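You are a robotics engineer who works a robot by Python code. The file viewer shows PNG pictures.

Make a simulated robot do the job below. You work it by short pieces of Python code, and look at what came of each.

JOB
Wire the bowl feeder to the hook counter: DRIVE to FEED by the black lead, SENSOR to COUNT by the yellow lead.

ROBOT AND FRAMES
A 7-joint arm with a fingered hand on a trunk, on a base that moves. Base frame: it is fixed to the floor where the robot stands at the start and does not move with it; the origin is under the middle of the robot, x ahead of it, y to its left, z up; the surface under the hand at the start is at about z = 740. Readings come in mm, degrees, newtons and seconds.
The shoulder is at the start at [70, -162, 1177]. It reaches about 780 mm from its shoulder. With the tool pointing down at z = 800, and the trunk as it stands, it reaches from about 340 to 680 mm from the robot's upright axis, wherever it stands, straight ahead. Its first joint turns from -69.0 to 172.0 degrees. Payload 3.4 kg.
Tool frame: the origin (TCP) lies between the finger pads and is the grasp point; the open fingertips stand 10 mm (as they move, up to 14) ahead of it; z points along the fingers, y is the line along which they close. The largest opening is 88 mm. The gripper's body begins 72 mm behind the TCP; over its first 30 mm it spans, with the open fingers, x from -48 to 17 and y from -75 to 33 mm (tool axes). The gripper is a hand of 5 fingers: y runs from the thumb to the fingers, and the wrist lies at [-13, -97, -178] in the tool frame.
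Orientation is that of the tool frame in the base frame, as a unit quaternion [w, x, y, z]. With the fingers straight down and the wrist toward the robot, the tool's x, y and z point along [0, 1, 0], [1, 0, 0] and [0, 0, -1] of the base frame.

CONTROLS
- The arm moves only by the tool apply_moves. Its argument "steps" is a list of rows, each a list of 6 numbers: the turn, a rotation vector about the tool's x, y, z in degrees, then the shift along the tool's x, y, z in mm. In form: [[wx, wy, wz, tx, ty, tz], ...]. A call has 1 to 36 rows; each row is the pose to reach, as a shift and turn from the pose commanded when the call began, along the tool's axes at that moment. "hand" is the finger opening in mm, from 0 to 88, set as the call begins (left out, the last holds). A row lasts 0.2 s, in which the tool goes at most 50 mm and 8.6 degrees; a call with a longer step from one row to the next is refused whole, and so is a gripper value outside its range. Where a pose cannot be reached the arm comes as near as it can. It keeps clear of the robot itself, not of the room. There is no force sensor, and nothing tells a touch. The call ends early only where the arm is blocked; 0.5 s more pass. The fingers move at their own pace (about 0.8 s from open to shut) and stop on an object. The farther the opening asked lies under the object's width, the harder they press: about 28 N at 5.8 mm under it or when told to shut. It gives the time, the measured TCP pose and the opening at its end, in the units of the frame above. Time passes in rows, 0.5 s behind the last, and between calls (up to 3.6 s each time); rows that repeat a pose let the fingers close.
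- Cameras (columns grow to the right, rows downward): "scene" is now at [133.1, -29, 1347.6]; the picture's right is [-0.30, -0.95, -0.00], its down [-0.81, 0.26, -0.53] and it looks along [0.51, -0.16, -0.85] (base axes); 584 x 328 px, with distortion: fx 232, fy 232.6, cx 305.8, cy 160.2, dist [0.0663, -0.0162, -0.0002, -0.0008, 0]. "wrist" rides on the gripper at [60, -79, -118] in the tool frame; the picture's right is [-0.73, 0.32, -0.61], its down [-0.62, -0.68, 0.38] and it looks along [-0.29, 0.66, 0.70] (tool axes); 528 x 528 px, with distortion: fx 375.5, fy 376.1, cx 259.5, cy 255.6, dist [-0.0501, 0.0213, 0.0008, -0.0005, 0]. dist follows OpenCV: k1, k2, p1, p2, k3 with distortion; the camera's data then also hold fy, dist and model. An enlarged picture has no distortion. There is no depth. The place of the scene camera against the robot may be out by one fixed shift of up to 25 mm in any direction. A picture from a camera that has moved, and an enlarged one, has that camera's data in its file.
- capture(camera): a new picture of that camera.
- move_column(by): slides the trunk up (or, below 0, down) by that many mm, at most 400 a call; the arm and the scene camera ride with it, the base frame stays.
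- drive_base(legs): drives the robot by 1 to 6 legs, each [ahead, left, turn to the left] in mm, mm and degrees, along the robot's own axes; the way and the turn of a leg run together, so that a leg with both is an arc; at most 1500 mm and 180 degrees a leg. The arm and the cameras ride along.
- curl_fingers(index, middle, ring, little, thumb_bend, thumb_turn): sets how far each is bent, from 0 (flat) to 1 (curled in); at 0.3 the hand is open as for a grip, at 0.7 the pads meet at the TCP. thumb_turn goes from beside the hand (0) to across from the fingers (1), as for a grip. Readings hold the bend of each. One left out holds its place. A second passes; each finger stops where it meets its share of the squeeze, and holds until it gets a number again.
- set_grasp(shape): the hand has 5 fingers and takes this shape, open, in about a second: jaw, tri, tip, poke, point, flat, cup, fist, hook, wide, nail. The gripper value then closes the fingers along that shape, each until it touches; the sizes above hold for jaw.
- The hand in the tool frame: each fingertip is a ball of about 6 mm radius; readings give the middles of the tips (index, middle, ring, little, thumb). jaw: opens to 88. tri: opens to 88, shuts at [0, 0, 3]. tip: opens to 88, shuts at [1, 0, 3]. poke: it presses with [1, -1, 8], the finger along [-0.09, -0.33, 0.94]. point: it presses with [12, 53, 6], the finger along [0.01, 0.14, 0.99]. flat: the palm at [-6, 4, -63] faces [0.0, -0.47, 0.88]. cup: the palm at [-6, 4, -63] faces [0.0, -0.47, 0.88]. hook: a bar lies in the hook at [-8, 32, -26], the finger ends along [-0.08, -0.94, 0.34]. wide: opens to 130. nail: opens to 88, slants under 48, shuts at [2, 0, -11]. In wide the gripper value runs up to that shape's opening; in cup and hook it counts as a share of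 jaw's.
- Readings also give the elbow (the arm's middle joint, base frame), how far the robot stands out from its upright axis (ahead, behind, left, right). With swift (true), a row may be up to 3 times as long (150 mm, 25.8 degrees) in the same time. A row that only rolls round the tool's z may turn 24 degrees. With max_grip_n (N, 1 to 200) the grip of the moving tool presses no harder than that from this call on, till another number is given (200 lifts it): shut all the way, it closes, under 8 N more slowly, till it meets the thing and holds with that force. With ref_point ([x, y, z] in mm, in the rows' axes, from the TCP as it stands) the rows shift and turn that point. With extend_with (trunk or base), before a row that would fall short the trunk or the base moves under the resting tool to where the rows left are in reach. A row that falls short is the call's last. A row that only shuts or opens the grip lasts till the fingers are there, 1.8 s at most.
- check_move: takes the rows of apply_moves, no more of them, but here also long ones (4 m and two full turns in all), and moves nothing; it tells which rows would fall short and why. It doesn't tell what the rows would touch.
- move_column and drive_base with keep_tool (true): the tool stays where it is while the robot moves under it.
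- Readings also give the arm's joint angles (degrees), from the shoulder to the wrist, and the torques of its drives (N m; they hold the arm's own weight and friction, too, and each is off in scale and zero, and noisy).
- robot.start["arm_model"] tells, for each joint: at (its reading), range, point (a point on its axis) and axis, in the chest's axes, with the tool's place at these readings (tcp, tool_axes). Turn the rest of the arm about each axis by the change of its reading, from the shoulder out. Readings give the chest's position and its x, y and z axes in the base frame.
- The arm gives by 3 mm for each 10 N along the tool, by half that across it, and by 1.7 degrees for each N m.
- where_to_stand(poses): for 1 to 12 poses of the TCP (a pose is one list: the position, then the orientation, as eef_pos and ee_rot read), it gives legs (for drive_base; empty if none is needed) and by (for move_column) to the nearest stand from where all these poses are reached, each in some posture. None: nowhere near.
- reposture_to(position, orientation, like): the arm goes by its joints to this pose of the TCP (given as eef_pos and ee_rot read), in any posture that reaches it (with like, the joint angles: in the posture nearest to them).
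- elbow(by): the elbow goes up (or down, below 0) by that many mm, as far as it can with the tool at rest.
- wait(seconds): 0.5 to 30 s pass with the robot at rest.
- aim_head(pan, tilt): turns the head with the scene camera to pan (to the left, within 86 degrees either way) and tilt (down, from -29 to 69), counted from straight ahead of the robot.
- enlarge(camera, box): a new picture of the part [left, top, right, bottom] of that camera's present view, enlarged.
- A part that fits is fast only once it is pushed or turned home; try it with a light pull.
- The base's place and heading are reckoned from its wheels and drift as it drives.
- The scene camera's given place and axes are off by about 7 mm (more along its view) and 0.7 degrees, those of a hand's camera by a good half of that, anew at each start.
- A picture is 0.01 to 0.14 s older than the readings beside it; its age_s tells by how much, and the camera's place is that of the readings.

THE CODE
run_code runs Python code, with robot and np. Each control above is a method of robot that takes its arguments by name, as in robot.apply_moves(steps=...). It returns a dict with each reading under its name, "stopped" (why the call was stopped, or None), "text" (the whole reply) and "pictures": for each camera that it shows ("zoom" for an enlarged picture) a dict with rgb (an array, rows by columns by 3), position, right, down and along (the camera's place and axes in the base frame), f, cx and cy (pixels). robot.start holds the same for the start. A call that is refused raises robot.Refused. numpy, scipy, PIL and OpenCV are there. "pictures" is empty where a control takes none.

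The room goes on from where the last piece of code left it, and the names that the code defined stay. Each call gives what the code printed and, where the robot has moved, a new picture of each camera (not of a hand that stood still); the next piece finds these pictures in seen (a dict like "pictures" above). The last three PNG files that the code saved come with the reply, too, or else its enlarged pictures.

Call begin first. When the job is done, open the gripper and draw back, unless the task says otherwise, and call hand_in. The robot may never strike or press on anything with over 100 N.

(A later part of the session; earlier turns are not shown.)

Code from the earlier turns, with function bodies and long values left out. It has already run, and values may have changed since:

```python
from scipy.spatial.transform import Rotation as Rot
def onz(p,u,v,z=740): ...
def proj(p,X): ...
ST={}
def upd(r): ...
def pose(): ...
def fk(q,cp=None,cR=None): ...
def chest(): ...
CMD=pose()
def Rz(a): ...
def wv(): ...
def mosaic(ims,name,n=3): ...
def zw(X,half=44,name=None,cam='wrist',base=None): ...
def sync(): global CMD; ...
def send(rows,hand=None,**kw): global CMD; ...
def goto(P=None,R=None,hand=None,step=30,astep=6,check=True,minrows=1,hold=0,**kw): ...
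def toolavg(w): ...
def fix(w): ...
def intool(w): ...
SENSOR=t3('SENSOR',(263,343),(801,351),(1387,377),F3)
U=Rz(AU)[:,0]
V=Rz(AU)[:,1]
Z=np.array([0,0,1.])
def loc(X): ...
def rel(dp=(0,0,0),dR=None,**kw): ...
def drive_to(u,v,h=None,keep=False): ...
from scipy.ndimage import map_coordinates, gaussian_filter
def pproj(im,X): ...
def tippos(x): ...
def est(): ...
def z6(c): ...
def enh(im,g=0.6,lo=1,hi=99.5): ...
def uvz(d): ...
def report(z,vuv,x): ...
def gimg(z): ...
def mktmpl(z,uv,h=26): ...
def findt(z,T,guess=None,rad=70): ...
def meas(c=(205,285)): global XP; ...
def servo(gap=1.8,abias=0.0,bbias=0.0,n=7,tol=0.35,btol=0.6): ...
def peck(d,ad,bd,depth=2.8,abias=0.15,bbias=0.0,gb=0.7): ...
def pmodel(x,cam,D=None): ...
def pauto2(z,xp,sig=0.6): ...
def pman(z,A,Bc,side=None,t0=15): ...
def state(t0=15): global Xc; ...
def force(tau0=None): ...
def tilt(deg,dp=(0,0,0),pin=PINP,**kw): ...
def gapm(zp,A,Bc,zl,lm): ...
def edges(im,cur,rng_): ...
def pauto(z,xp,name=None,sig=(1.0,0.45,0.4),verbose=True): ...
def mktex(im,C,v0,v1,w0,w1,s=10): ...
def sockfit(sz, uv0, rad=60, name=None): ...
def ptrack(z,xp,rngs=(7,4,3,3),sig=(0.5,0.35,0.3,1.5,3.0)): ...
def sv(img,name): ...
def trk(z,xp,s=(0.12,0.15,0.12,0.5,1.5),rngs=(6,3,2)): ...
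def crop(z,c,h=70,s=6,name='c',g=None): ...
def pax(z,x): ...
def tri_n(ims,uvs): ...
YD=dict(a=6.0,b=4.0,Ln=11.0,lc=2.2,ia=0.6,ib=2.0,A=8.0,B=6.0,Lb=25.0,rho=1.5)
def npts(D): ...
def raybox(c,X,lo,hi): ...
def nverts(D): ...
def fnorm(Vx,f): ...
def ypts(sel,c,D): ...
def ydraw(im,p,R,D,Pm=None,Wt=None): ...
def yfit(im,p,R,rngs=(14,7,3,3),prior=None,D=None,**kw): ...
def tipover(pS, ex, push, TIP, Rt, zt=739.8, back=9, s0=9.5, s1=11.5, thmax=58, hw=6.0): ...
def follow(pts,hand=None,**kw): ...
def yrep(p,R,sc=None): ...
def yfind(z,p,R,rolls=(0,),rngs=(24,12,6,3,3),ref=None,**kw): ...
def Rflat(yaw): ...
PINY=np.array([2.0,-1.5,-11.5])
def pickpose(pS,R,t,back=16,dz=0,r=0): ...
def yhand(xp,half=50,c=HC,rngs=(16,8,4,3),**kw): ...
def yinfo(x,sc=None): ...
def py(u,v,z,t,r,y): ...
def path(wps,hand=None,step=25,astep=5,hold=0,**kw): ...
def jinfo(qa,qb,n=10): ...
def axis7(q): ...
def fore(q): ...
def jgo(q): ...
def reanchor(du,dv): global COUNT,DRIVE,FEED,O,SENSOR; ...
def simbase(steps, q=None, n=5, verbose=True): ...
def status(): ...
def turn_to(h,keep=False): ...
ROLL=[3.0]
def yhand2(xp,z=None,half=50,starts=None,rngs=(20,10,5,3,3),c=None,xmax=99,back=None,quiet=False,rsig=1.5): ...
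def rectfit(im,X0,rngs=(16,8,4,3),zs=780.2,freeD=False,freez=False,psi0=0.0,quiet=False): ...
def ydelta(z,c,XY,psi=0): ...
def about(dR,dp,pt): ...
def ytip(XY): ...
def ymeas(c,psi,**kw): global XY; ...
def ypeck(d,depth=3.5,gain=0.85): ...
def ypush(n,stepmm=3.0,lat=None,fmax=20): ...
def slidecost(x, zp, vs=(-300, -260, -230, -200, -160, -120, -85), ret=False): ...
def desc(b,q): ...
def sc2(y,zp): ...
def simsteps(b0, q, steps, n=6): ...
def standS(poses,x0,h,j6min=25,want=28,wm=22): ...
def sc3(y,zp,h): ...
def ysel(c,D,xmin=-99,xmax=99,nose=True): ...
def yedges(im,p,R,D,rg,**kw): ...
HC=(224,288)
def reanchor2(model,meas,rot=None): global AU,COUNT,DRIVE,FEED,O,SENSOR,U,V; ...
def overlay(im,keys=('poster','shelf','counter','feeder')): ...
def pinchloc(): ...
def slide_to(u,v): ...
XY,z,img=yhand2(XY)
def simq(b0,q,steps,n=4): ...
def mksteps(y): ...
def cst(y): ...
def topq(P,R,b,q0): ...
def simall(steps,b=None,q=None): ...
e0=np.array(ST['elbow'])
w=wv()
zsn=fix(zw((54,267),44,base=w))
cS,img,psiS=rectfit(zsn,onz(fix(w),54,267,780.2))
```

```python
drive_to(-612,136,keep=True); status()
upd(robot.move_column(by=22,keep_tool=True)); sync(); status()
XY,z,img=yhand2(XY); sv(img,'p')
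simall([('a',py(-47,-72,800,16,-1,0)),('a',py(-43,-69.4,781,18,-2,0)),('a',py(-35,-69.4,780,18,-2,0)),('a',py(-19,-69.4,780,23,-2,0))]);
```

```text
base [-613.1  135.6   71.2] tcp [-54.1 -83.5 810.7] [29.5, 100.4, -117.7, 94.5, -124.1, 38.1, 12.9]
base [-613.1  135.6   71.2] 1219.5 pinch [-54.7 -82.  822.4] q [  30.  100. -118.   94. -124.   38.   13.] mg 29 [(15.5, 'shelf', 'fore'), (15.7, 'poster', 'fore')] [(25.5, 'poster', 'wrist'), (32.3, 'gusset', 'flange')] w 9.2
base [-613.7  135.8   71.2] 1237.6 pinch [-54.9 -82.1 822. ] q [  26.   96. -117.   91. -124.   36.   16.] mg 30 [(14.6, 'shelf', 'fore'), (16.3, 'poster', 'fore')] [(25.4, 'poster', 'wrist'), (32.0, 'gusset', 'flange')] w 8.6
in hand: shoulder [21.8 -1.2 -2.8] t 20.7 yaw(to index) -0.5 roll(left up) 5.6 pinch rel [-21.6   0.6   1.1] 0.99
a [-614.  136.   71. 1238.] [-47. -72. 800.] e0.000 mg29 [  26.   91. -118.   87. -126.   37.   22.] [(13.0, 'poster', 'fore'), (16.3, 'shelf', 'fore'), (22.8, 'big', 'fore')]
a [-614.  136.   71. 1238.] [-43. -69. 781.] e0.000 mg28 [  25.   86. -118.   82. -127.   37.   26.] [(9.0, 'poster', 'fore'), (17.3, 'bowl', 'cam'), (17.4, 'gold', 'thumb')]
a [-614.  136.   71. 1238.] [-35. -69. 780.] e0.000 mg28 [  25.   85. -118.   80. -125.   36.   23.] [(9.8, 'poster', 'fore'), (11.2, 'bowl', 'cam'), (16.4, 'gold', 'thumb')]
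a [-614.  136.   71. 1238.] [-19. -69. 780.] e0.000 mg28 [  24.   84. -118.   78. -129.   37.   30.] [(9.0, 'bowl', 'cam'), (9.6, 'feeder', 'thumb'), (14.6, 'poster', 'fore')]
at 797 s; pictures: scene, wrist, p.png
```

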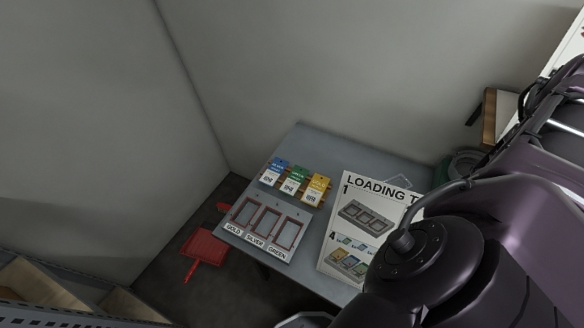

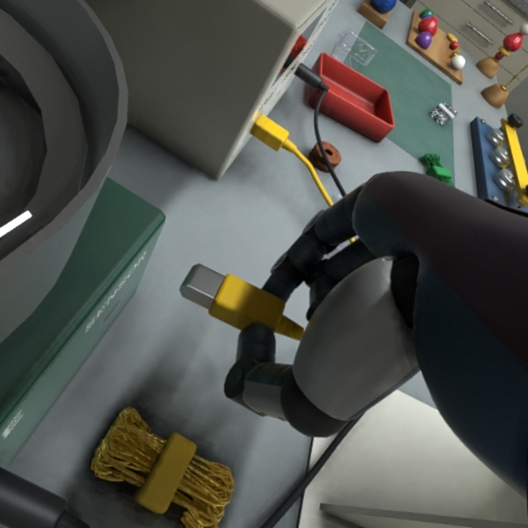

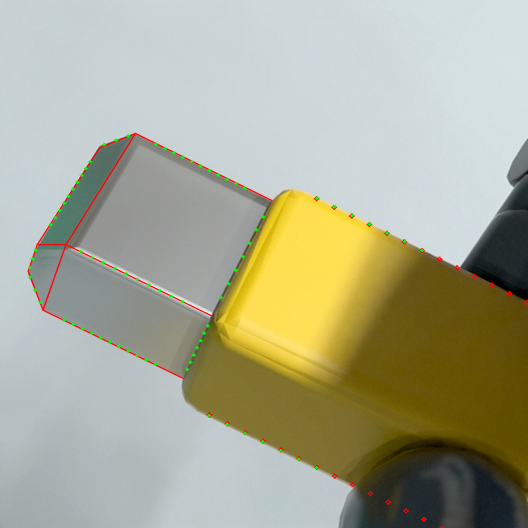

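```python
for du_,dz_ in ((0,0),(10,0),(10,10),(16,0)):
    print(du_,dz_); simall([('a',py(-47,-72,800,17,-2,0)),('k',(du_,0,0,0)),('k',(0,0,0,dz_)),('a',py(-42,-69.4,781,19,-3,0)),('a',py(-35,-69.4,780,19,-3,0)),('a',py(-19,-69.4,780,23,-3,0))]);
```

```text
0 0
a [-614.  136.   71. 1238.] [-47. -72. 800.] e0.000 mg29 [  26.   90. -118.   87. -127.   39.   23.] [(10.8, 'poster', 'fore'), (16.8, 'shelf', 'fore'), (23.2, 'big', 'fore')]
k [-614.  136.   71. 1238.] [-47. -72. 800.] e0.000 mg29 [  26.   90. -118.   87. -127.   39.   23.] [(10.8, 'poster', 'fore'), (19.6, 'shelf', 'fore'), (26.4, 'big', 'fore')]
k [-614.  136.   71. 1238.] [-47. -72. 800.] e0.000 mg29 [  26.   90. -118.   87. -127.   39.   23.] [(10.8, 'poster', 'fore'), (19.6, 'shelf', 'fore'), (26.4, 'big', 'fore')]
a [-614.  136.   71. 1238.] [-42. -69. 781.] e0.000 mg28 [  25.   85. -118.   82. -128.   39.   27.] [(7.7, 'poster', 'fore'), (16.9, 'gold', 'thumb'), (18.7, 'bowl', 'cam')]
a [-614.  136.   71. 1238.] [-35. -69. 780.] e0.000 mg28 [  25.   85. -118.   80. -126.   38.   25.] [(8.5, 'poster', 'fore'), (13.1, 'bowl', 'cam'), (15.9, 'gold', 'thumb')]
a [-614.  136.   71. 1238.] [-19. -69. 780.] e0.000 mg28 [  25.   83. -118.   78. -129.   38.   29.] [(9.1, 'bowl', 'cam'), (9.6, 'feeder', 'thumb'), (13.1, 'poster', 'fore')]
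10 0
a [-614.  136.   71. 1238.] [-47. -72. 800.] e0.000 mg29 [  26.   90. -118.   87. -127.   39.   23.] [(10.8, 'poster', 'fore'), (16.8, 'shelf', 'fore'), (23.2, 'big', 'fore')]
k [-604.  136.   71. 1238.] [-47. -72. 800.] e0.000 mg29 [  26.   90. -118.   89. -130.   40.   27.] [(11.2, 'poster', 'fore'), (15.8, 'shelf', 'fore'), (21.8, 'big', 'fore')]
k [-604.  136.   71. 1238.] [-47. -72. 800.] e0.000 mg29 [  26.   90. -118.   89. -130.   40.   27.] [(13.1, 'poster', 'fore'), (15.8, 'shelf', 'fore'), (21.8, 'big', 'fore')]
a [-604.  136.   71. 1238.] [-42. -69. 781.] e0.000 mg28 [  25.   86. -119.   85. -130.   40.   30.] [(10.8, 'poster', 'fore'), (16.1, 'shelf', 'fore'), (16.9, 'gold', 'thumb')]
a [-604.  136.   71. 1238.] [-35. -69. 780.] e0.000 mg28 [  25.   85. -119.   83. -128.   39.   28.] [(11.6, 'poster', 'fore'), (13.1, 'bowl', 'cam'), (14.3, 'shelf', 'fore')]
a [-604.  136.   71. 1238.] [-19. -69. 780.] e0.000 mg28 [  24.   84. -119.   80. -131.   40.   32.] [(9.1, 'bowl', 'cam'), (9.6, 'feeder', 'thumb'), (12.6, 'shelf', 'fore')]
10 10
a [-614.  136.   71. 1238.] [-47. -72. 800.] e0.000 mg29 [  26.   90. -118.   87. -127.   39.   23.] [(10.8, 'poster', 'fore'), (16.8, 'shelf', 'fore'), (23.2, 'big', 'fore')]
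k [-604.  136.   71. 1238.] [-47. -72. 800.] e0.000 mg29 [  26.   90. -118.   89. -130.   40.   27.] [(11.2, 'poster', 'fore'), (15.8, 'shelf', 'fore'), (21.8, 'big', 'fore')]
k [-604.  136.   71. 1248.] [-47. -72. 800.] e0.000 mg28 [  25.   88. -118.   87. -129.   39.   27.] [(13.1, 'poster', 'fore'), (15.7, 'shelf', 'fore'), (21.6, 'big', 'fore')]
a [-604.  136.   71. 1248.] [-42. -69. 781.] e0.000 mg28 [  24.   83. -119.   82. -130.   39.   31.] [(10.7, 'poster', 'fore'), (16.0, 'shelf', 'fore'), (16.9, 'gold', 'thumb')]
a [-604.  136.   71. 1248.] [-35. -69. 780.] e0.000 mg28 [  24.   83. -119.   80. -128.   38.   29.] [(11.5, 'poster', 'fore'), (13.1, 'bowl', 'cam'), (14.7, 'shelf', 'fore')]
a [-604.  136.   71. 1248.] [-19. -69. 780.] e0.000 mg28 [  24.   82. -119.   78. -130.   39.   33.] [(9.1, 'bowl', 'cam'), (9.6, 'feeder', 'thumb'), (13.2, 'shelf', 'fore')]
16 0
a [-614.  136.   71. 1238.] [-47. -72. 800.] e0.000 mg29 [  26.   90. -118.   87. -127.   39.   23.] [(10.8, 'poster', 'fore'), (16.8, 'shelf', 'fore'), (23.2, 'big', 'fore')]
k [-598.  136.   71. 1238.] [-47. -72. 800.] e0.000 mg28 [  26.   90. -118.   91. -131.   40.   28.] [(11.4, 'poster', 'fore'), (13.5, 'shelf', 'fore'), (19.1, 'big', 'fore')]
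k [-598.  136.   71. 1238.] [-47. -72. 800.] e0.000 mg28 [  26.   90. -118.   91. -131.   40.   28.] [(13.5, 'shelf', 'fore'), (14.4, 'poster', 'fore'), (19.1, 'big', 'fore')]
a [-598.  136.   71. 1238.] [-42. -69. 781.] e0.000 mg28 [  25.   86. -119.   86. -132.   41.   32.] [(12.6, 'poster', 'fore'), (13.8, 'shelf', 'fore'), (16.9, 'gold', 'thumb')]
a [-598.  136.   71. 1238.] [-35. -69. 780.] e0.000 mg28 [  25.   85. -119.   84. -130.   40.   30.] [(11.6, 'shelf', 'fore'), (13.1, 'bowl', 'cam'), (13.4, 'poster', 'fore')]
a [-598.  136.   71. 1238.] [-19. -69. 780.] e0.000 mg28 [  24.   84. -119.   82. -133.   40.   34.] [(9.1, 'bowl', 'cam'), (9.6, 'feeder', 'thumb'), (9.8, 'shelf', 'fore')]
at 797 s; pictures: none, as the robot has not moved
```

```python
path([py(-48,-74,805,15.5,-1.5,0)],step=5,astep=2,hold=1); status()
drive_to(-602,136,keep=True); status()
w=wv(); print(proj(fix(w),SENSOR)); zsn=zw(SENSOR,44,base=w); sv(enh(zsn['rgb'],0.8),'s')
cS,img,psiS=rectfit(fix(zsn),SENSOR,rngs=(30,16,8,4,3)); sv(img,'c')
```

```text
base [-613.6  135.9   71.2] 1237.5 pinch [-48.8 -74.3 805.5] q [  26.   92. -117.   88. -126.   38.   21.] mg 30 [(13.5, 'poster', 'fore'), (17.5, 'shelf', 'fore')] [(31.9, 'bowl', 'cam'), (34.0, 'gusset', 'flange')] w 8.6
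base [-601.4  134.7   71.2] tcp [-47.9 -74.3 793.7] [25.4, 92.3, -117.2, 91.1, -129.3, 39.0, 24.7]
base [-601.4  134.7   71.2] 1236.9 pinch [-49.  -72.5 805.3] q [  25.   92. -117.   91. -129.   39.   25.] mg 30 [(13.9, 'shelf', 'fore'), (16.0, 'poster', 'fore')] [(32.5, 'bowl', 'cam'), (33.8, 'gusset', 'palm')] w 8.6
[[140.4 293.1]]
socket [0.3, -69.48, 780.2, 13.0, 9.0, -0.48] rms 0.24
at 799 s; pictures: scene, wrist, s.png, c.png
```

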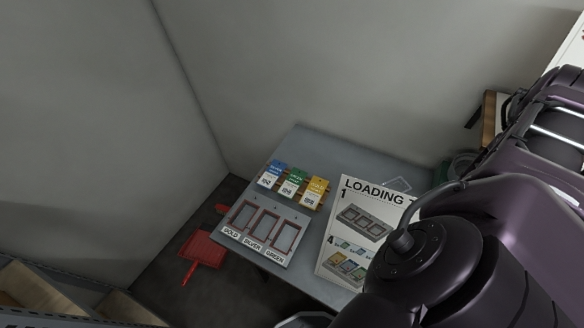

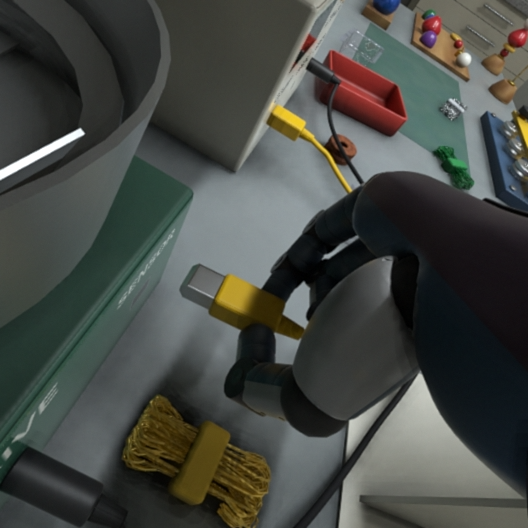

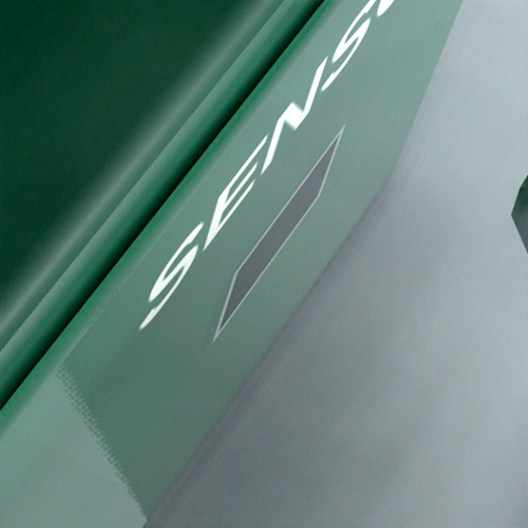

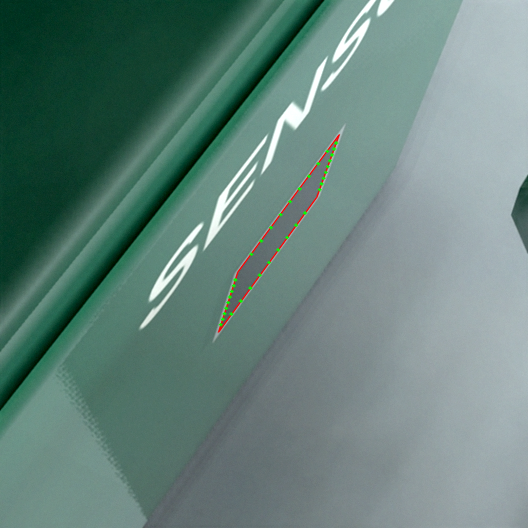

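```python
path([py(-41.5,-69.5,781.5,19,-3,-0.5)],step=4,astep=1.5,hold=1); status()
ROLL[0]=4.5
c,psi,d,z=ymeas(cS,psiS)
```

```text
base [-601.9  136.3   71.2] 1238.6 pinch [-40.8 -70.6 781.2] q [  24.   86. -118.   86. -130.   40.   30.] mg 29 [(13.0, 'poster', 'fore'), (15.2, 'shelf', 'fore')] [(16.2, 'bowl', 'cam'), (17.2, 'gold', 'thumb')] w 8.6
in hand: shoulder [21.9 -1.4 -2.9] t 20.8 yaw(to index) -0.8 roll(left up) 6.0 pinch rel [-21.6   0.5   0.9] 0.94
socket [0.68, -77.34, 780.2, 13.0, 9.0, -0.23] rms 0.08
tip->socket [ 7.5 -6.9  2.3] plug yaw 0.8 pitch -2.4 roll 3.2 pinch->axis [42.3 -7.  -0.1] off [-0.2 -0.8 -1.3]
at 801 s; pictures: scene, wrist, m.png
```

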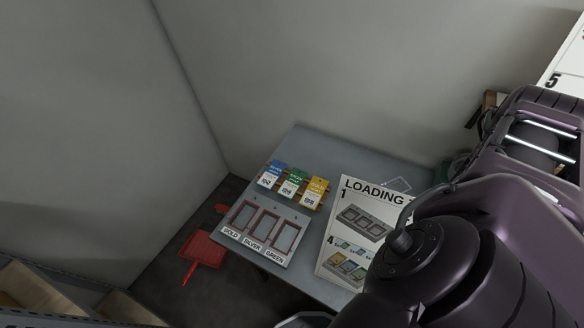

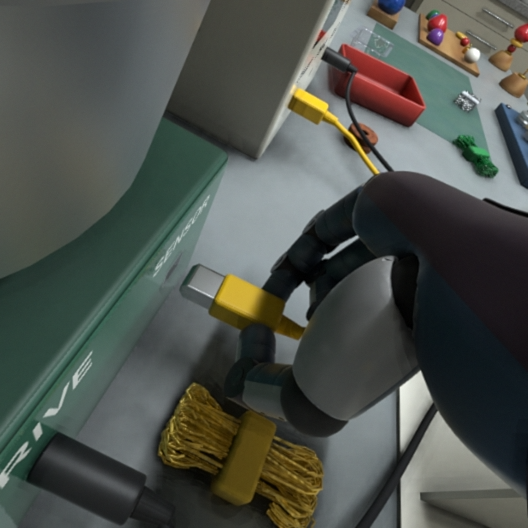

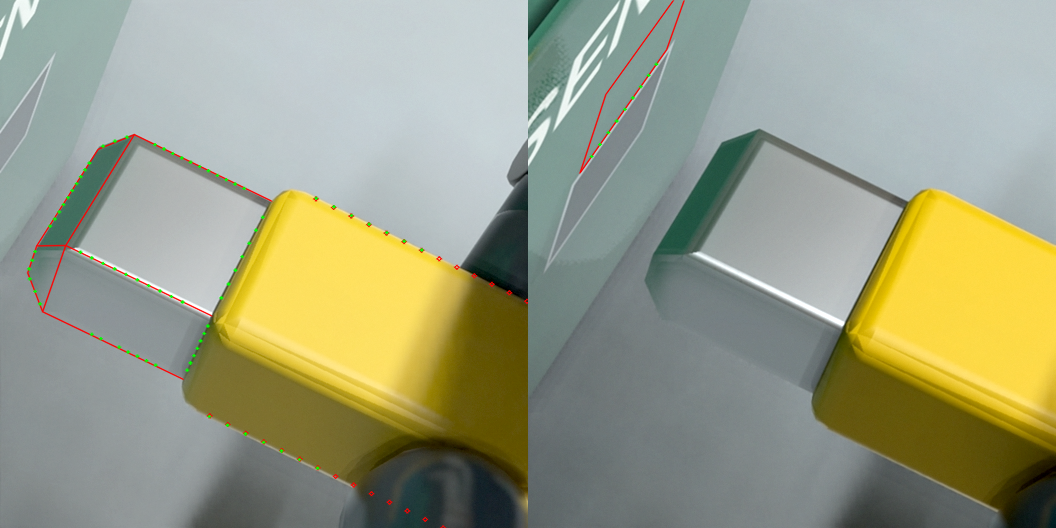

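```python
zf=fix(z); c,img,psi=rectfit(zf,onz(zf,81,156.5,780.2),rngs=(5,3,2),psi0=-0.5); sv(img,'c'); d=ydelta(z,c,XY,psi)
```

```text
socket [-1.0, -69.94, 780.2, 13.0, 9.0, -0.31] rms 0.15
tip->socket [5.8 0.5 2.3] plug yaw 0.9 pitch -2.4 roll 3.2 pinch->axis [40.6  0.4 -0.1] off [-0.2 -0.8 -1.3]
at 801 s; pictures: c.png
```

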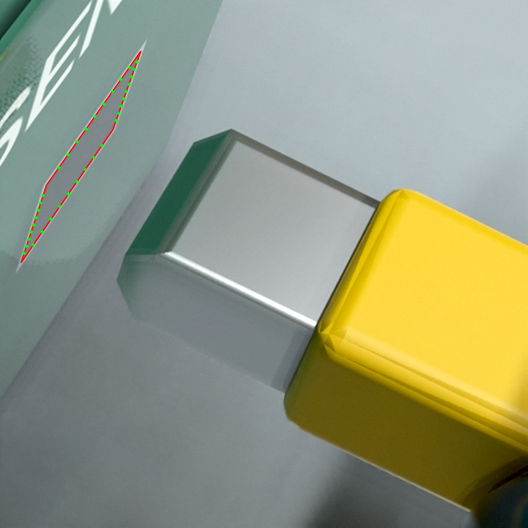

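```python
def rectfind(zf,c0,psi0):
    best=None
    for du_ in (0,-1.2,1.2,-2.4):
        for dv_ in (0,-2,2):
            c_,img,ps=rectfit(zf,c0+du_*U+dv_*V,psi0=psi0,rngs=(8,4,2),quiet=True)
            g=np.log(zf['rgb'].astype(float).mean(2)+10); W=Rz(ps)@V; ss=np.linspace(-0.7,0.7,7); sc=[]
            for N,T,h,l_ in ((Z,W,4.5,6.5),(-Z,W,4.5,6.5),(W,Z,6.5,4.5),(-W,Z,6.5,4.5)):
                P=c_+np.outer(ss*l_,T); a=pproj(zf,P+(h+0.35)*N); b=pproj(zf,P+(h-0.8)*N)
                sc.append(np.mean(map_coordinates(g,[a[:,1],a[:,0]],order=1,mode='nearest')-map_coordinates(g,[b[:,1],b[:,0]],order=1,mode='nearest')))
            sc=np.mean(sc)+min(sc)
            if best is None or sc>best[0]: best=(sc,c_,img,ps)
    print('socket',loc(best[1]),'psi %.2f score %.2f'%(best[3],best[0])); return best[1:]
def ymeas(c,psi,**kw):
    global XY
    z=zw((200,283),46,base={'rgb':np.zeros((528,528,3))}); zf=fix(z)
    XY,_,img=yhand2(XY,starts=[(0,0,0),(0,4,0),(0,-4,0)],**kw)
    c,img2,psi=rectfind(zf,c,psi); d=ydelta(z,c,XY,psi); mosaic([img,img2],'m',2); return c,psi,d,z
dR=Rot.from_rotvec(-U*np.radians(0.8)-V*np.radians(1.0)).as_matrix()
goto(*about(dR,d-3.0*U,ytip(XY)),step=2.0,hold=1); status()
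c,psi,d,z=ymeas(c,psi); TAU0=np.array(ST['joint torques'])
```

```text
base [-601.9  136.3   71.2] 1238.6 pinch [-38.2 -68.4 782.6] q [  24.   86. -117.   86. -131.   42.   31.] mg 30 [(12.3, 'poster', 'fore'), (16.3, 'shelf', 'fore')] [(18.0, 'gold', 'thumb'), (19.3, 'bowl', 'cam')] w 8.6
in hand: shoulder [21.8 -1.3 -2.9] t 20.8 yaw(to index) -0.7 roll(left up) 6.1 pinch rel [-21.6   0.5   0.9] 0.94
socket [ -0.9 -69.8 780.2] psi -0.42 score 0.41
tip->socket [ 2.5 -1.4 -1.8] plug yaw 0.9 pitch -0.8 roll 2.2 pinch->axis [37.3 -1.7 -3.2] off [0.6 0.8 0.2]
at 802 s; pictures: scene, wrist, m.png
```

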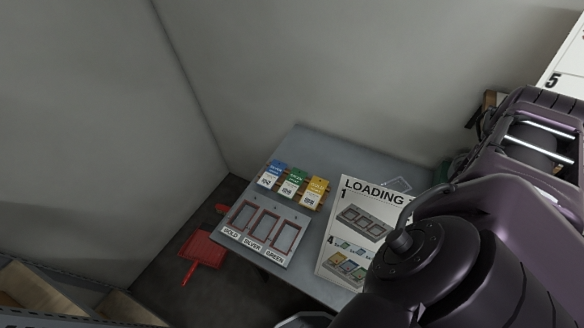

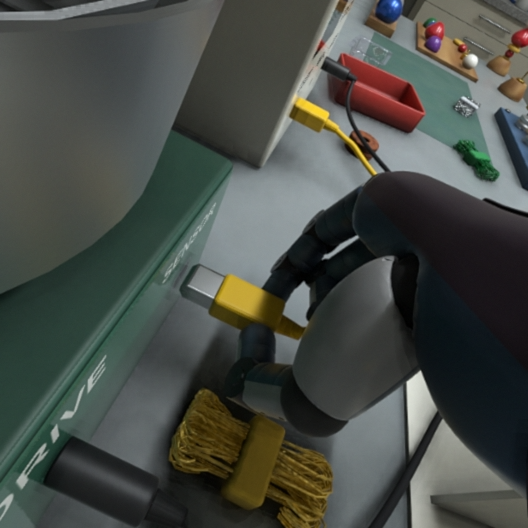

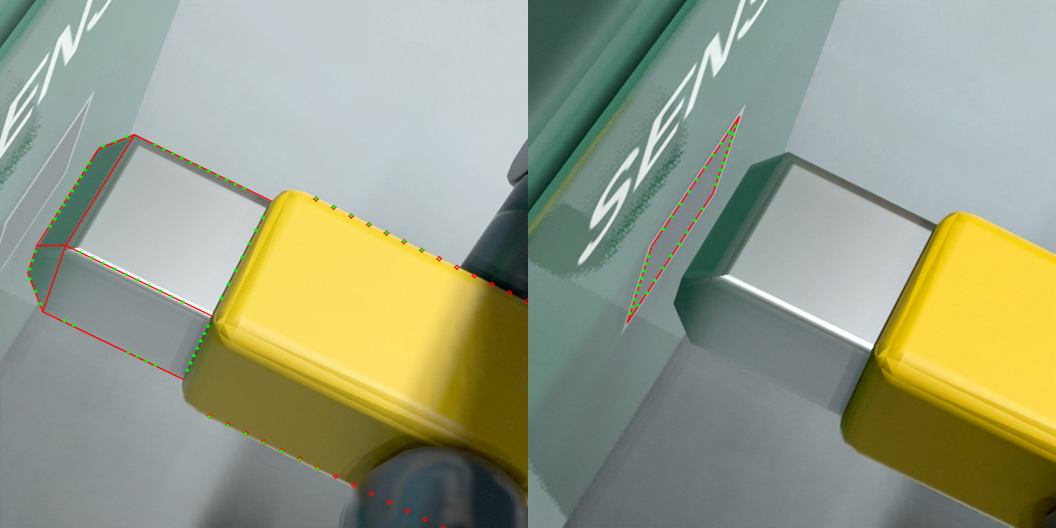

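```python
zf=fix(z); c2,_,_=rectfit(zf,c,psi0=psi,rngs=(3,2),freez=True); ydelta(z,c2,XY,psi)
rectfit(zf,c,psi0=psi,rngs=(3,2),freeD=True)
print('pose z',pose()[0][2],'avg',toolavg(z)[0][2],'cmd',CMD[0][2],'fk',fk(ST['joint angles'],*chest())[0][2])
```

```text
socket [-0.63, -70.9, 778.78, 13.0, 9.0, -0.55] rms 0.18
tip->socket [ 2.7 -2.5 -3.2] plug yaw 0.9 pitch -0.8 roll 2.2 pinch->axis [37.5 -2.7 -4.6] off [0.6 0.8 0.2]
socket [-0.85, -69.85, 780.2, 13.04, 8.8, -0.39] rms 0.09
pose z 771.2 avg 772.0613273377459 cmd 771.8351404686985 fk 772.6789373796998
at 802 s; pictures: none, as the robot has not moved
```

```python
ypeck(d,gain=0.9); force(); print('off',uvz(pose()[0]-CMD[0]))
z=zw(HC,50,base={'rgb':np.zeros((528,528,3))}); d=ydelta(z,c,XY,psi); mosaic([ydraw(intool(z),XY[0],XY[1],YD),enh(z['rgb'],0.8)],'m',2); status()
```

```text
force on world uvz [ 4.  -4.4 -5.1] res [0.12, 1.92, 0.14, -0.3, 0.11, -0.11, -0.03]
off [ 0.3 -1.1  0. ]
tip->socket [-3.3  2.1  0. ] plug yaw 0.9 pitch -0.8 roll 2.2 pinch->axis [31.5  1.9 -1.4] off [ 0.5 -1.4  0. ]
base [-602.3  136.4   71.2] 1238.6 pinch [-32.5 -71.4 781.6] q [  24.   85. -117.   84. -130.   41.   30.] mg 30 [(13.7, 'shelf', 'fore'), (15.7, 'poster', 'fore')] [(13.2, 'bowl', 'cam'), (17.0, 'gold', 'thumb')] w 8.5
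at 804 s; pictures: scene, wrist, m.png
```

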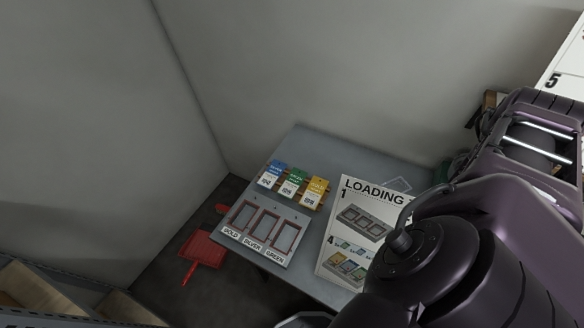

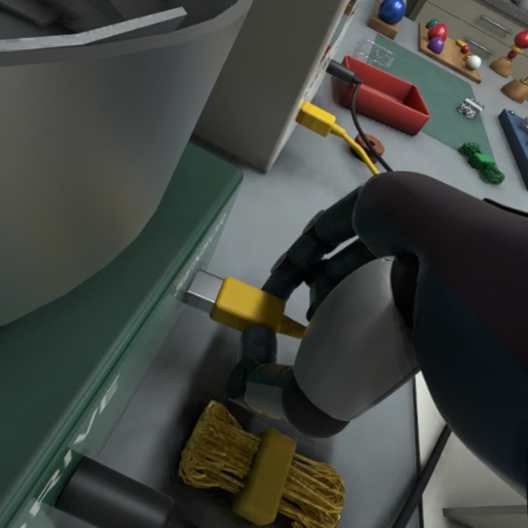

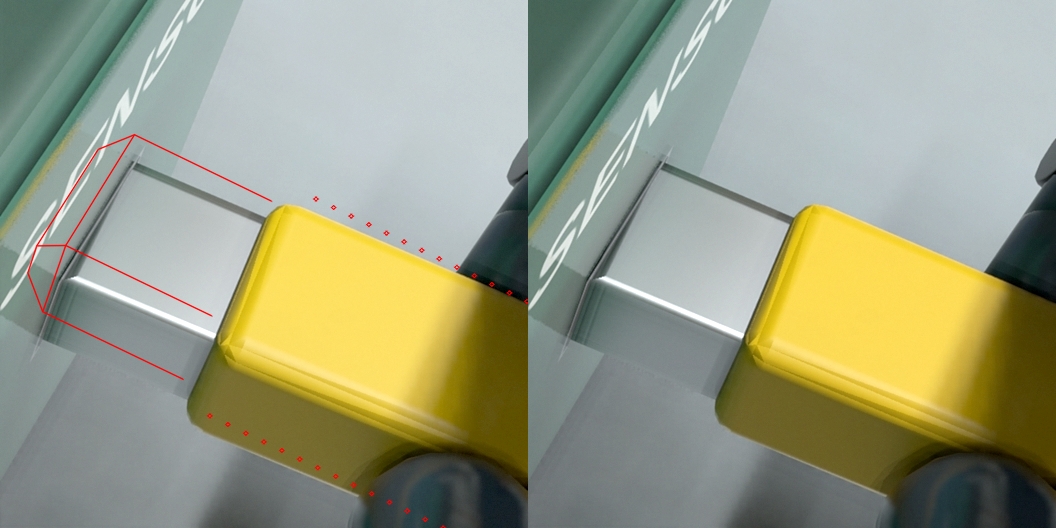

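```python
Un=Rz(psi)@U
def spush(stepmm,lat=0,dt=0):
    goto(*about(Rot.from_rotvec(-V*np.radians(dt)).as_matrix(),stepmm*Un+lat,PINY),step=1.0,astep=0.5,hold=1,hand=0,max_grip_n=24)
    z=zw(HC,50,base={'rgb':np.zeros((528,528,3))}); F=force(); p,R=toolavg(z); print('off',uvz(p-CMD[0]),'pinch->socket',uvz(c-(p+R@PINY)),ST['gripper_width']); status(); return enh(z['rgb'],0.8),F
a,F=spush(2.0,1.5*V); b,F=spush(3.0,0,1.0); mosaic([a,b],'m',2)
```

```text
lag [-0.5 -3.9 -0.8] 0.5 None
force on world uvz [ 5.8 -1.9 -1.4] res [0.79, 0.23, 0.36, -0.68, 0.21, -0.03, -0.06]
off [-0.2 -4.1 -1.1] pinch->socket [30.2  3.1 -0.2] 8.0
base [-601.4  136.    71.2] 1238.0 pinch [-31.9 -72.6 780.7] q [  24.   85. -117.   83. -129.   41.   30.] mg 30 [(13.6, 'shelf', 'fore'), (16.3, 'poster', 'fore')] [(12.0, 'bowl', 'cam'), (16.2, 'gold', 'thumb')] w 8.0
force on world uvz [ 8.5 -3.4 -3.2] res [-0.05, 0.29, 0.25, -0.16, 0.05, -0.02, 0.01]
off [-1.  -2.2 -1. ] pinch->socket [28.   1.2 -0.4] 8.2
base [-601.6  136.1   71.2] 1238.0 pinch [-29.  -71.  780.7] q [  24.   85. -117.   82. -130.   41.   31.] mg 30 [(13.5, 'shelf', 'fore'), (16.8, 'poster', 'fore')] [(11.8, 'bowl', 'cam'), (16.2, 'gold', 'thumb')] w 8.2
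at 806 s; pictures: scene, wrist, m.png
```

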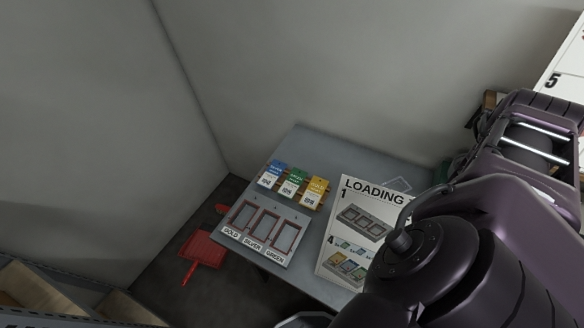

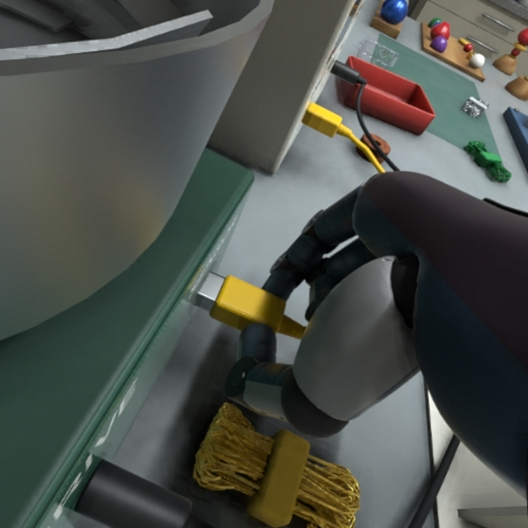

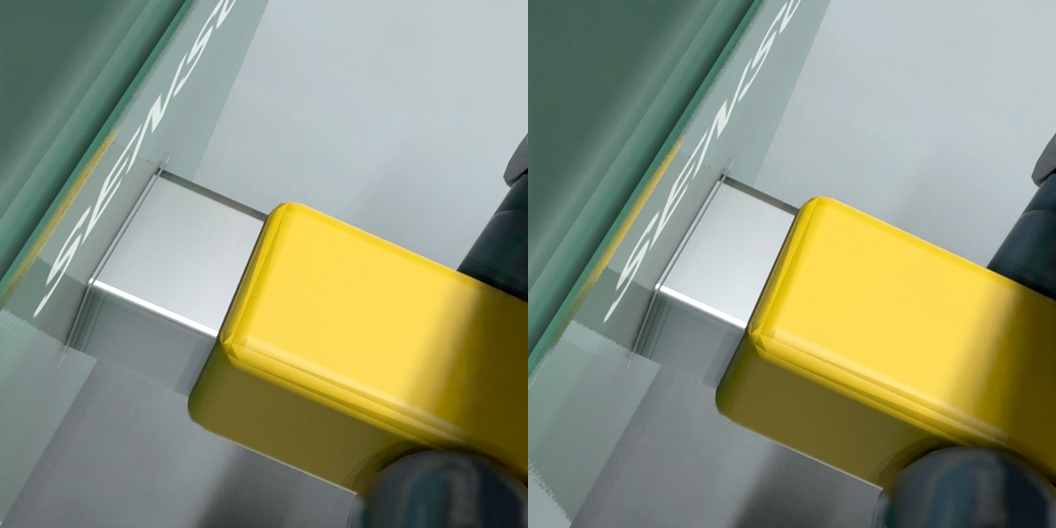

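```python
status()
print(c,psi,Un)
```

```text
base [-601.6  136.1   71.2] 1238.0 pinch [-29.  -71.  780.7] q [  24.   85. -117.   82. -130.   41.   31.] mg 30 [(13.5, 'shelf', 'fore'), (16.8, 'poster', 'fore')] [(11.8, 'bowl', 'cam'), (16.2, 'gold', 'thumb')] w 8.2
[552.  317.  780.2] -0.41981198772577766 [1.  0.1 0. ]
at 806 s; pictures: none, as the robot has not moved
```

```python
a,F=spush(2.5,lat=0.8*V,dt=1.0)
sv(a,'p1') if False else None
from PIL import Image
Image.fromarray(a).save('p1.png')
```

```text
force on world uvz [ 9.5 -2.1 -3.6] res [0.66, 0.69, 0.46, -0.68, 0.21, -0.05, -0.08]
off [-0.7 -1.8 -0.9] pinch->socket [25.   0.  -0.5] 8.1
base [-602.9  136.8   71.2] 1237.8 pinch [-25.7 -70.4 780.9] q [  24.   84. -117.   82. -130.   42.   31.] mg 30 [(12.9, 'shelf', 'fore'), (17.6, 'poster', 'fore')] [(11.0, 'bowl', 'cam'), (16.1, 'feeder', 'thumb')] w 8.1
at 807 s; pictures: scene, wrist, p1.png
```

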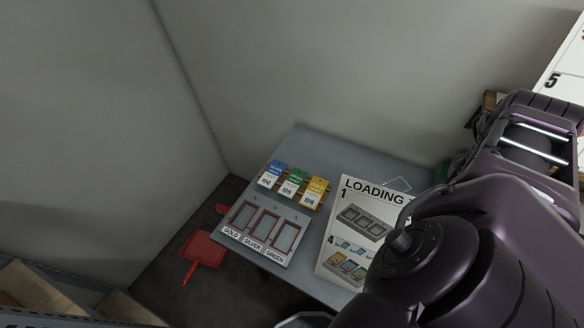

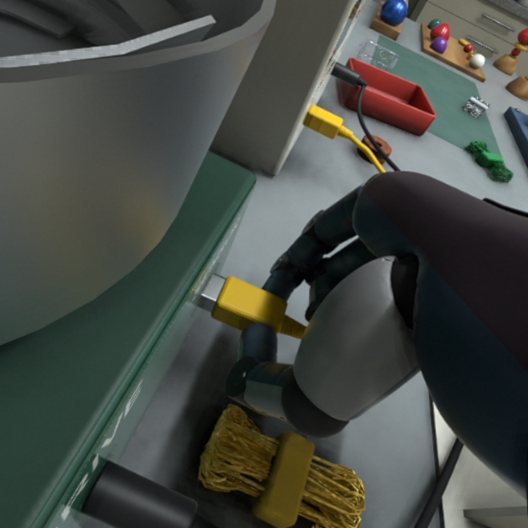

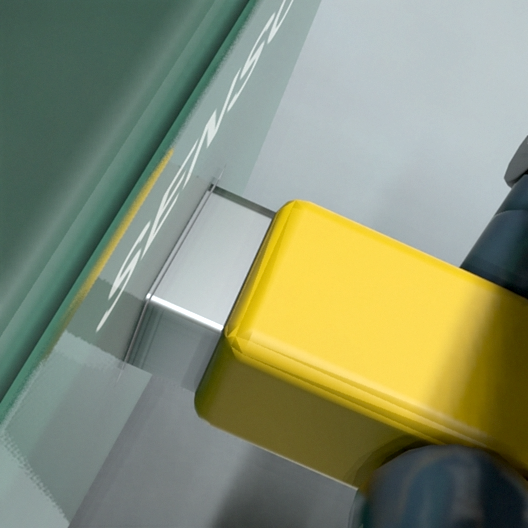

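```python
a,F=spush(2.5,lat=0.5*V,dt=1.0)
Image.fromarray(a).save('p1.png')
```

```text
lag [-2.1 -3.2 -0.8] 0.3 None
force on world uvz [13.  -3.1 -4.9] res [0.25, 0.57, 0.62, -0.53, 0.16, -0.03, -0.09]
off [-2.4 -3.4 -0.9] pinch->socket [24.3  1.1 -0.5] 8.2
base [-603.3  136.7   71.2] 1237.8 pinch [-25.3 -70.5 780.7] q [  23.   84. -117.   82. -131.   42.   33.] mg 30 [(14.6, 'shelf', 'fore'), (15.8, 'poster', 'fore')] [(12.3, 'bowl', 'cam'), (15.5, 'feeder', 'thumb')] w 8.2
at 808 s; pictures: scene, wrist, p1.png
```

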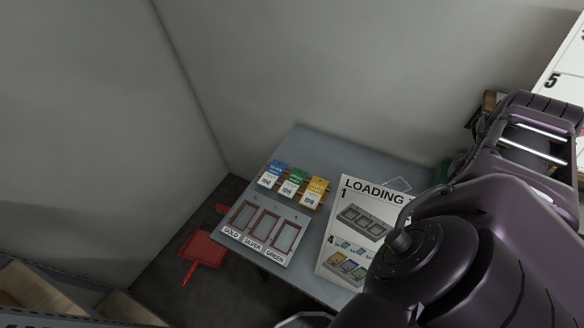

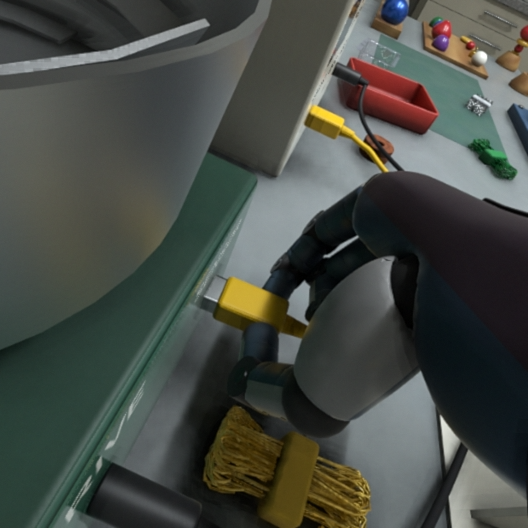

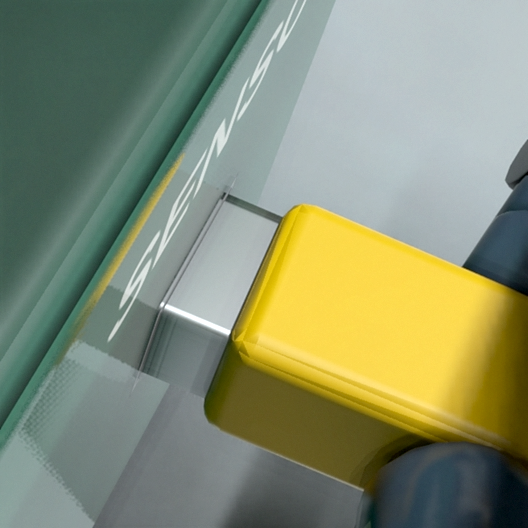

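```python
a,F=spush(2.5,lat=0.5*V,dt=0.5)
Image.fromarray(a).save('p1.png')
```

```text
lag [-4.2 -2.9  1. ] 0.5 None
force on world uvz [14.1  0.1  0.1] res [0.17, 1.17, 0.71, -0.56, 0.18, -0.05, -0.17]
off [-4.4 -2.3  0.3] pinch->socket [23.7 -0.4 -1.7] 8.2
base [-604.1  134.6   71.2] 1237.2 pinch [-24.8 -69.5 782.5] q [  24.   84. -117.   82. -132.   42.   33.] mg 30 [(14.9, 'shelf', 'fore'), (15.7, 'poster', 'fore')] [(13.6, 'bowl', 'cam'), (15.0, 'feeder', 'thumb')] w 8.2
at 809 s; pictures: scene, wrist, p1.png
```

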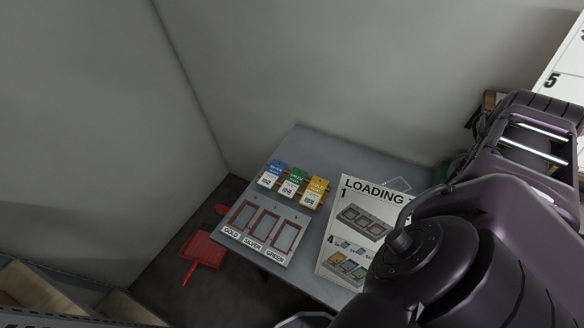

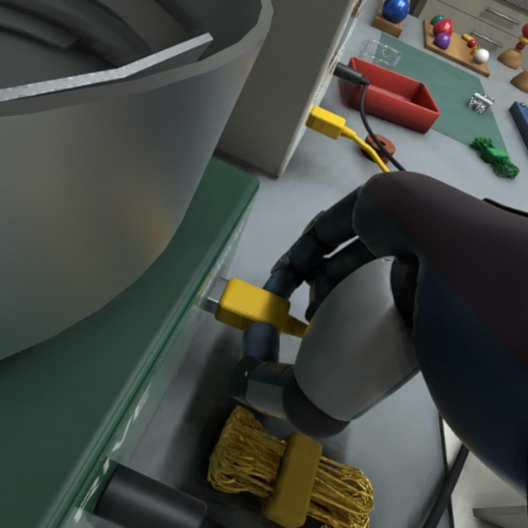

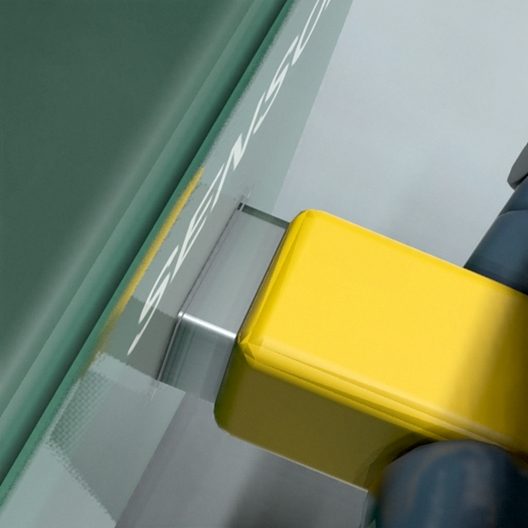

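```python
a,F=spush(2.0,lat=np.array([0,0,-0.5]),dt=0.0)
Image.fromarray(a).save('p1.png')
```

```text
lag [-1.6 -3.  -0.1] 0.4 None
force on world uvz [13.5  0.  -2.1] res [-0.12, 1.27, 0.39, -0.24, 0.09, -0.06, -0.07]
off [-2.1 -3.  -0.3] pinch->socket [19.4  0.3 -0.6] 8.3
base [-603.6  134.8   71.2] 1237.2 pinch [-20.2 -69.9 780.9] q [  24.   84. -117.   81. -131.   42.   33.] mg 30 [(12.8, 'shelf', 'fore'), (17.9, 'poster', 'fore')] [(9.7, 'bowl', 'cam'), (10.4, 'feeder', 'thumb')] w 8.3
at 810 s; pictures: scene, wrist, p1.png
```

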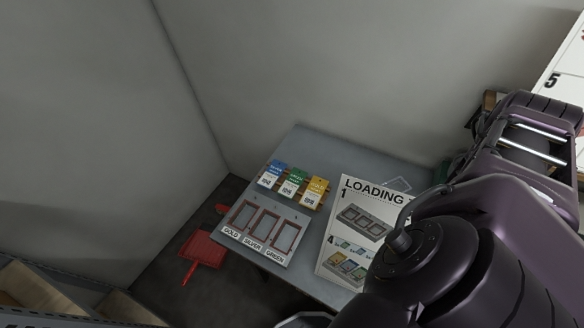

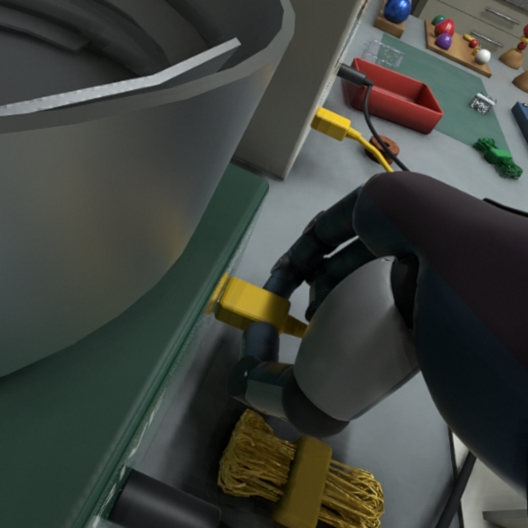

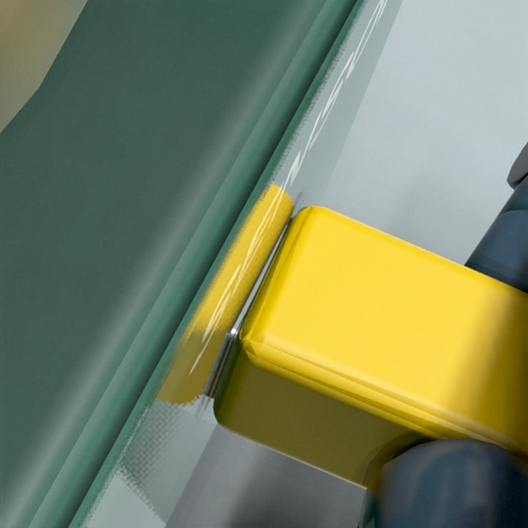

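```python
a,F=spush(2.0,dt=0.0)
Image.fromarray(a).save('p1.png')
```

```text
lag [-3.5 -3.1 -0.4] 0.4 None
force on world uvz [15.5 -1.9 -4.8] res [-0.02, 0.82, 0.69, -0.46, 0.14, -0.04, -0.13]
off [-3.9 -2.9 -0.5] pinch->socket [19.3  0.2 -0.4] 8.3
base [-604.2  134.9   71.2] 1237.2 pinch [-20.1 -69.8 780.6] q [  23.   84. -117.   81. -131.   41.   32.] mg 30 [(13.0, 'shelf', 'fore'), (17.8, 'poster', 'fore')] [(9.5, 'bowl', 'cam'), (10.3, 'feeder', 'thumb')] w 8.3
at 811 s; pictures: scene, wrist, p1.png
```

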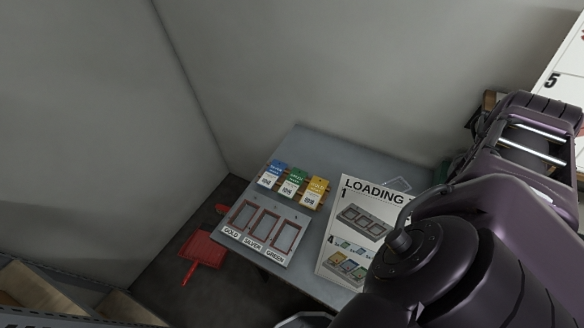

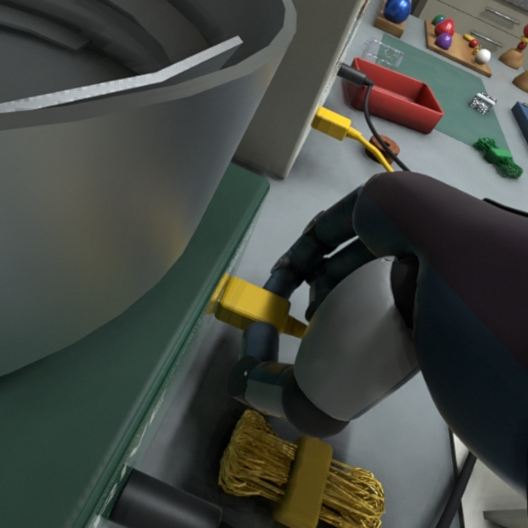

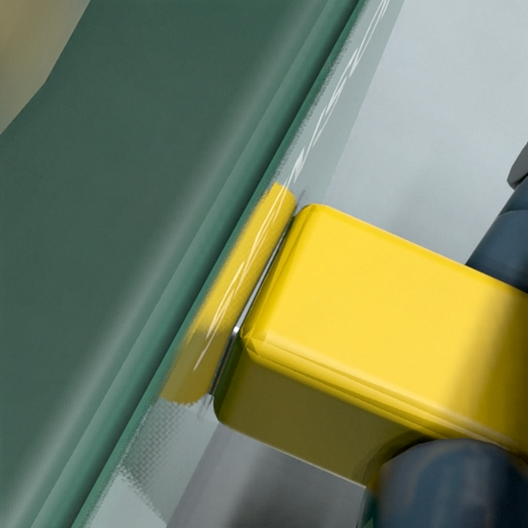

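```python
a0=a.copy()
a,F=spush(2.0,dt=0.0)
Image.fromarray(np.hstack([a0[150:450,130:430],a[150:450,130:430]])).resize((1200,600),Image.LANCZOS).save('p1.png')
```

```text
lag [-4.9 -3.3 -1.6] 0.5 None
force on world uvz [21.4 -2.2 -6.5] res [0.25, 0.8, 0.87, -0.73, 0.22, -0.04, -0.18]
off [-5.3 -2.7 -1.5] pinch->socket [18.6  0.1  0.6] 9.0
base [-604.3  135.6   71.2] 1238.5 pinch [-19.5 -69.9 779.4] q [  23.   84. -117.   80. -130.   41.   32.] mg 30 [(13.0, 'shelf', 'fore'), (17.9, 'poster', 'fore')] [(8.2, 'bowl', 'cam'), (9.7, 'feeder', 'thumb')] w 9.0
at 812 s; pictures: scene, wrist, p1.png
```

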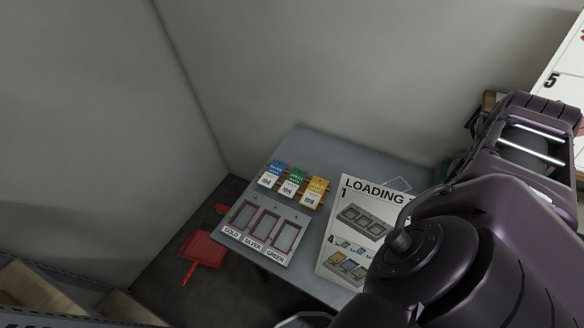

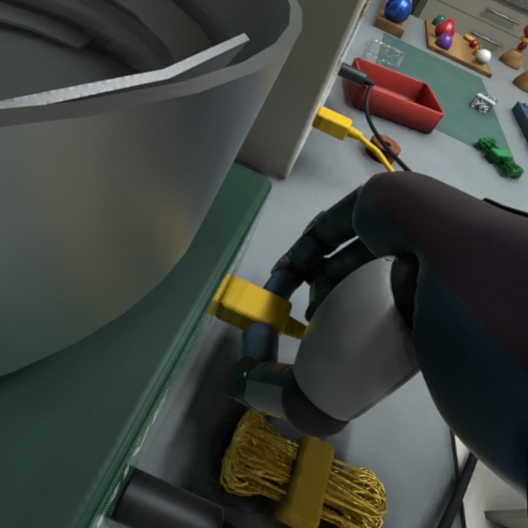

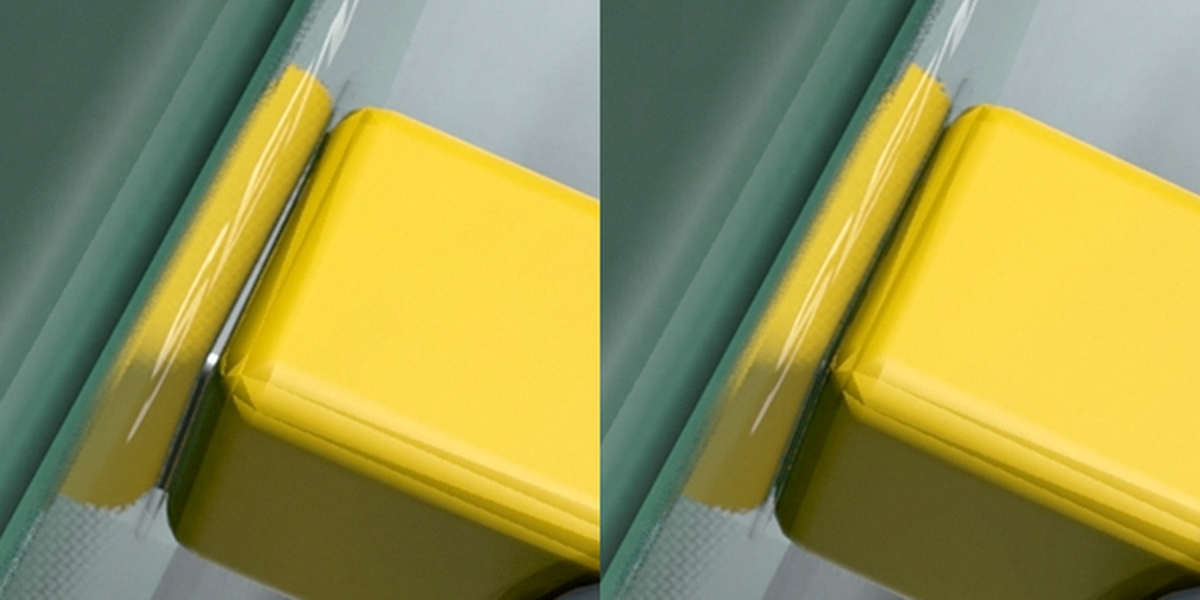

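```python
rel(-5.5*Un-1.5*V,step=1.5,hold=1,hand=0,max_grip_n=24)
z=zw(HC,50,base={'rgb':np.zeros((528,528,3))}); F=force(); status()
a1=enh(z['rgb'],0.8)
send([[0]*6]*3,hand=24)
z=zw(HC,60,base={'rgb':np.zeros((528,528,3))}); status()
Image.fromarray(np.hstack([a1,enh(z['rgb'],0.8)])).save('p1.png')
```

```text
force on world uvz [10.9 -1.6 -0.8] res [0.12, 1.44, 0.06, -0.16, 0.06, -0.07, -0.11]
base [-602.1  134.7   71.2] 1238.1 pinch [-19.9 -69.  779.4] q [  23.   84. -117.   81. -131.   41.   33.] mg 30 [(12.2, 'shelf', 'fore'), (18.5, 'poster', 'fore')] [(9.2, 'bowl', 'cam'), (10.2, 'feeder', 'thumb')] w 9.0
lag [ 3.1 -1.  -0.6] 0.4 None
base [-602.   134.6   71.2] 1238.5 pinch [-16.8 -70.  780.4] q [  23.   84. -117.   81. -131.   41.   32.] mg 30 [(10.3, 'shelf', 'fore'), (17.0, 'big', 'fore')] [(7.1, 'feeder', 'thumb'), (7.4, 'bowl', 'cam')] w 24.4
at 814 s; pictures: scene, wrist, p1.png
```

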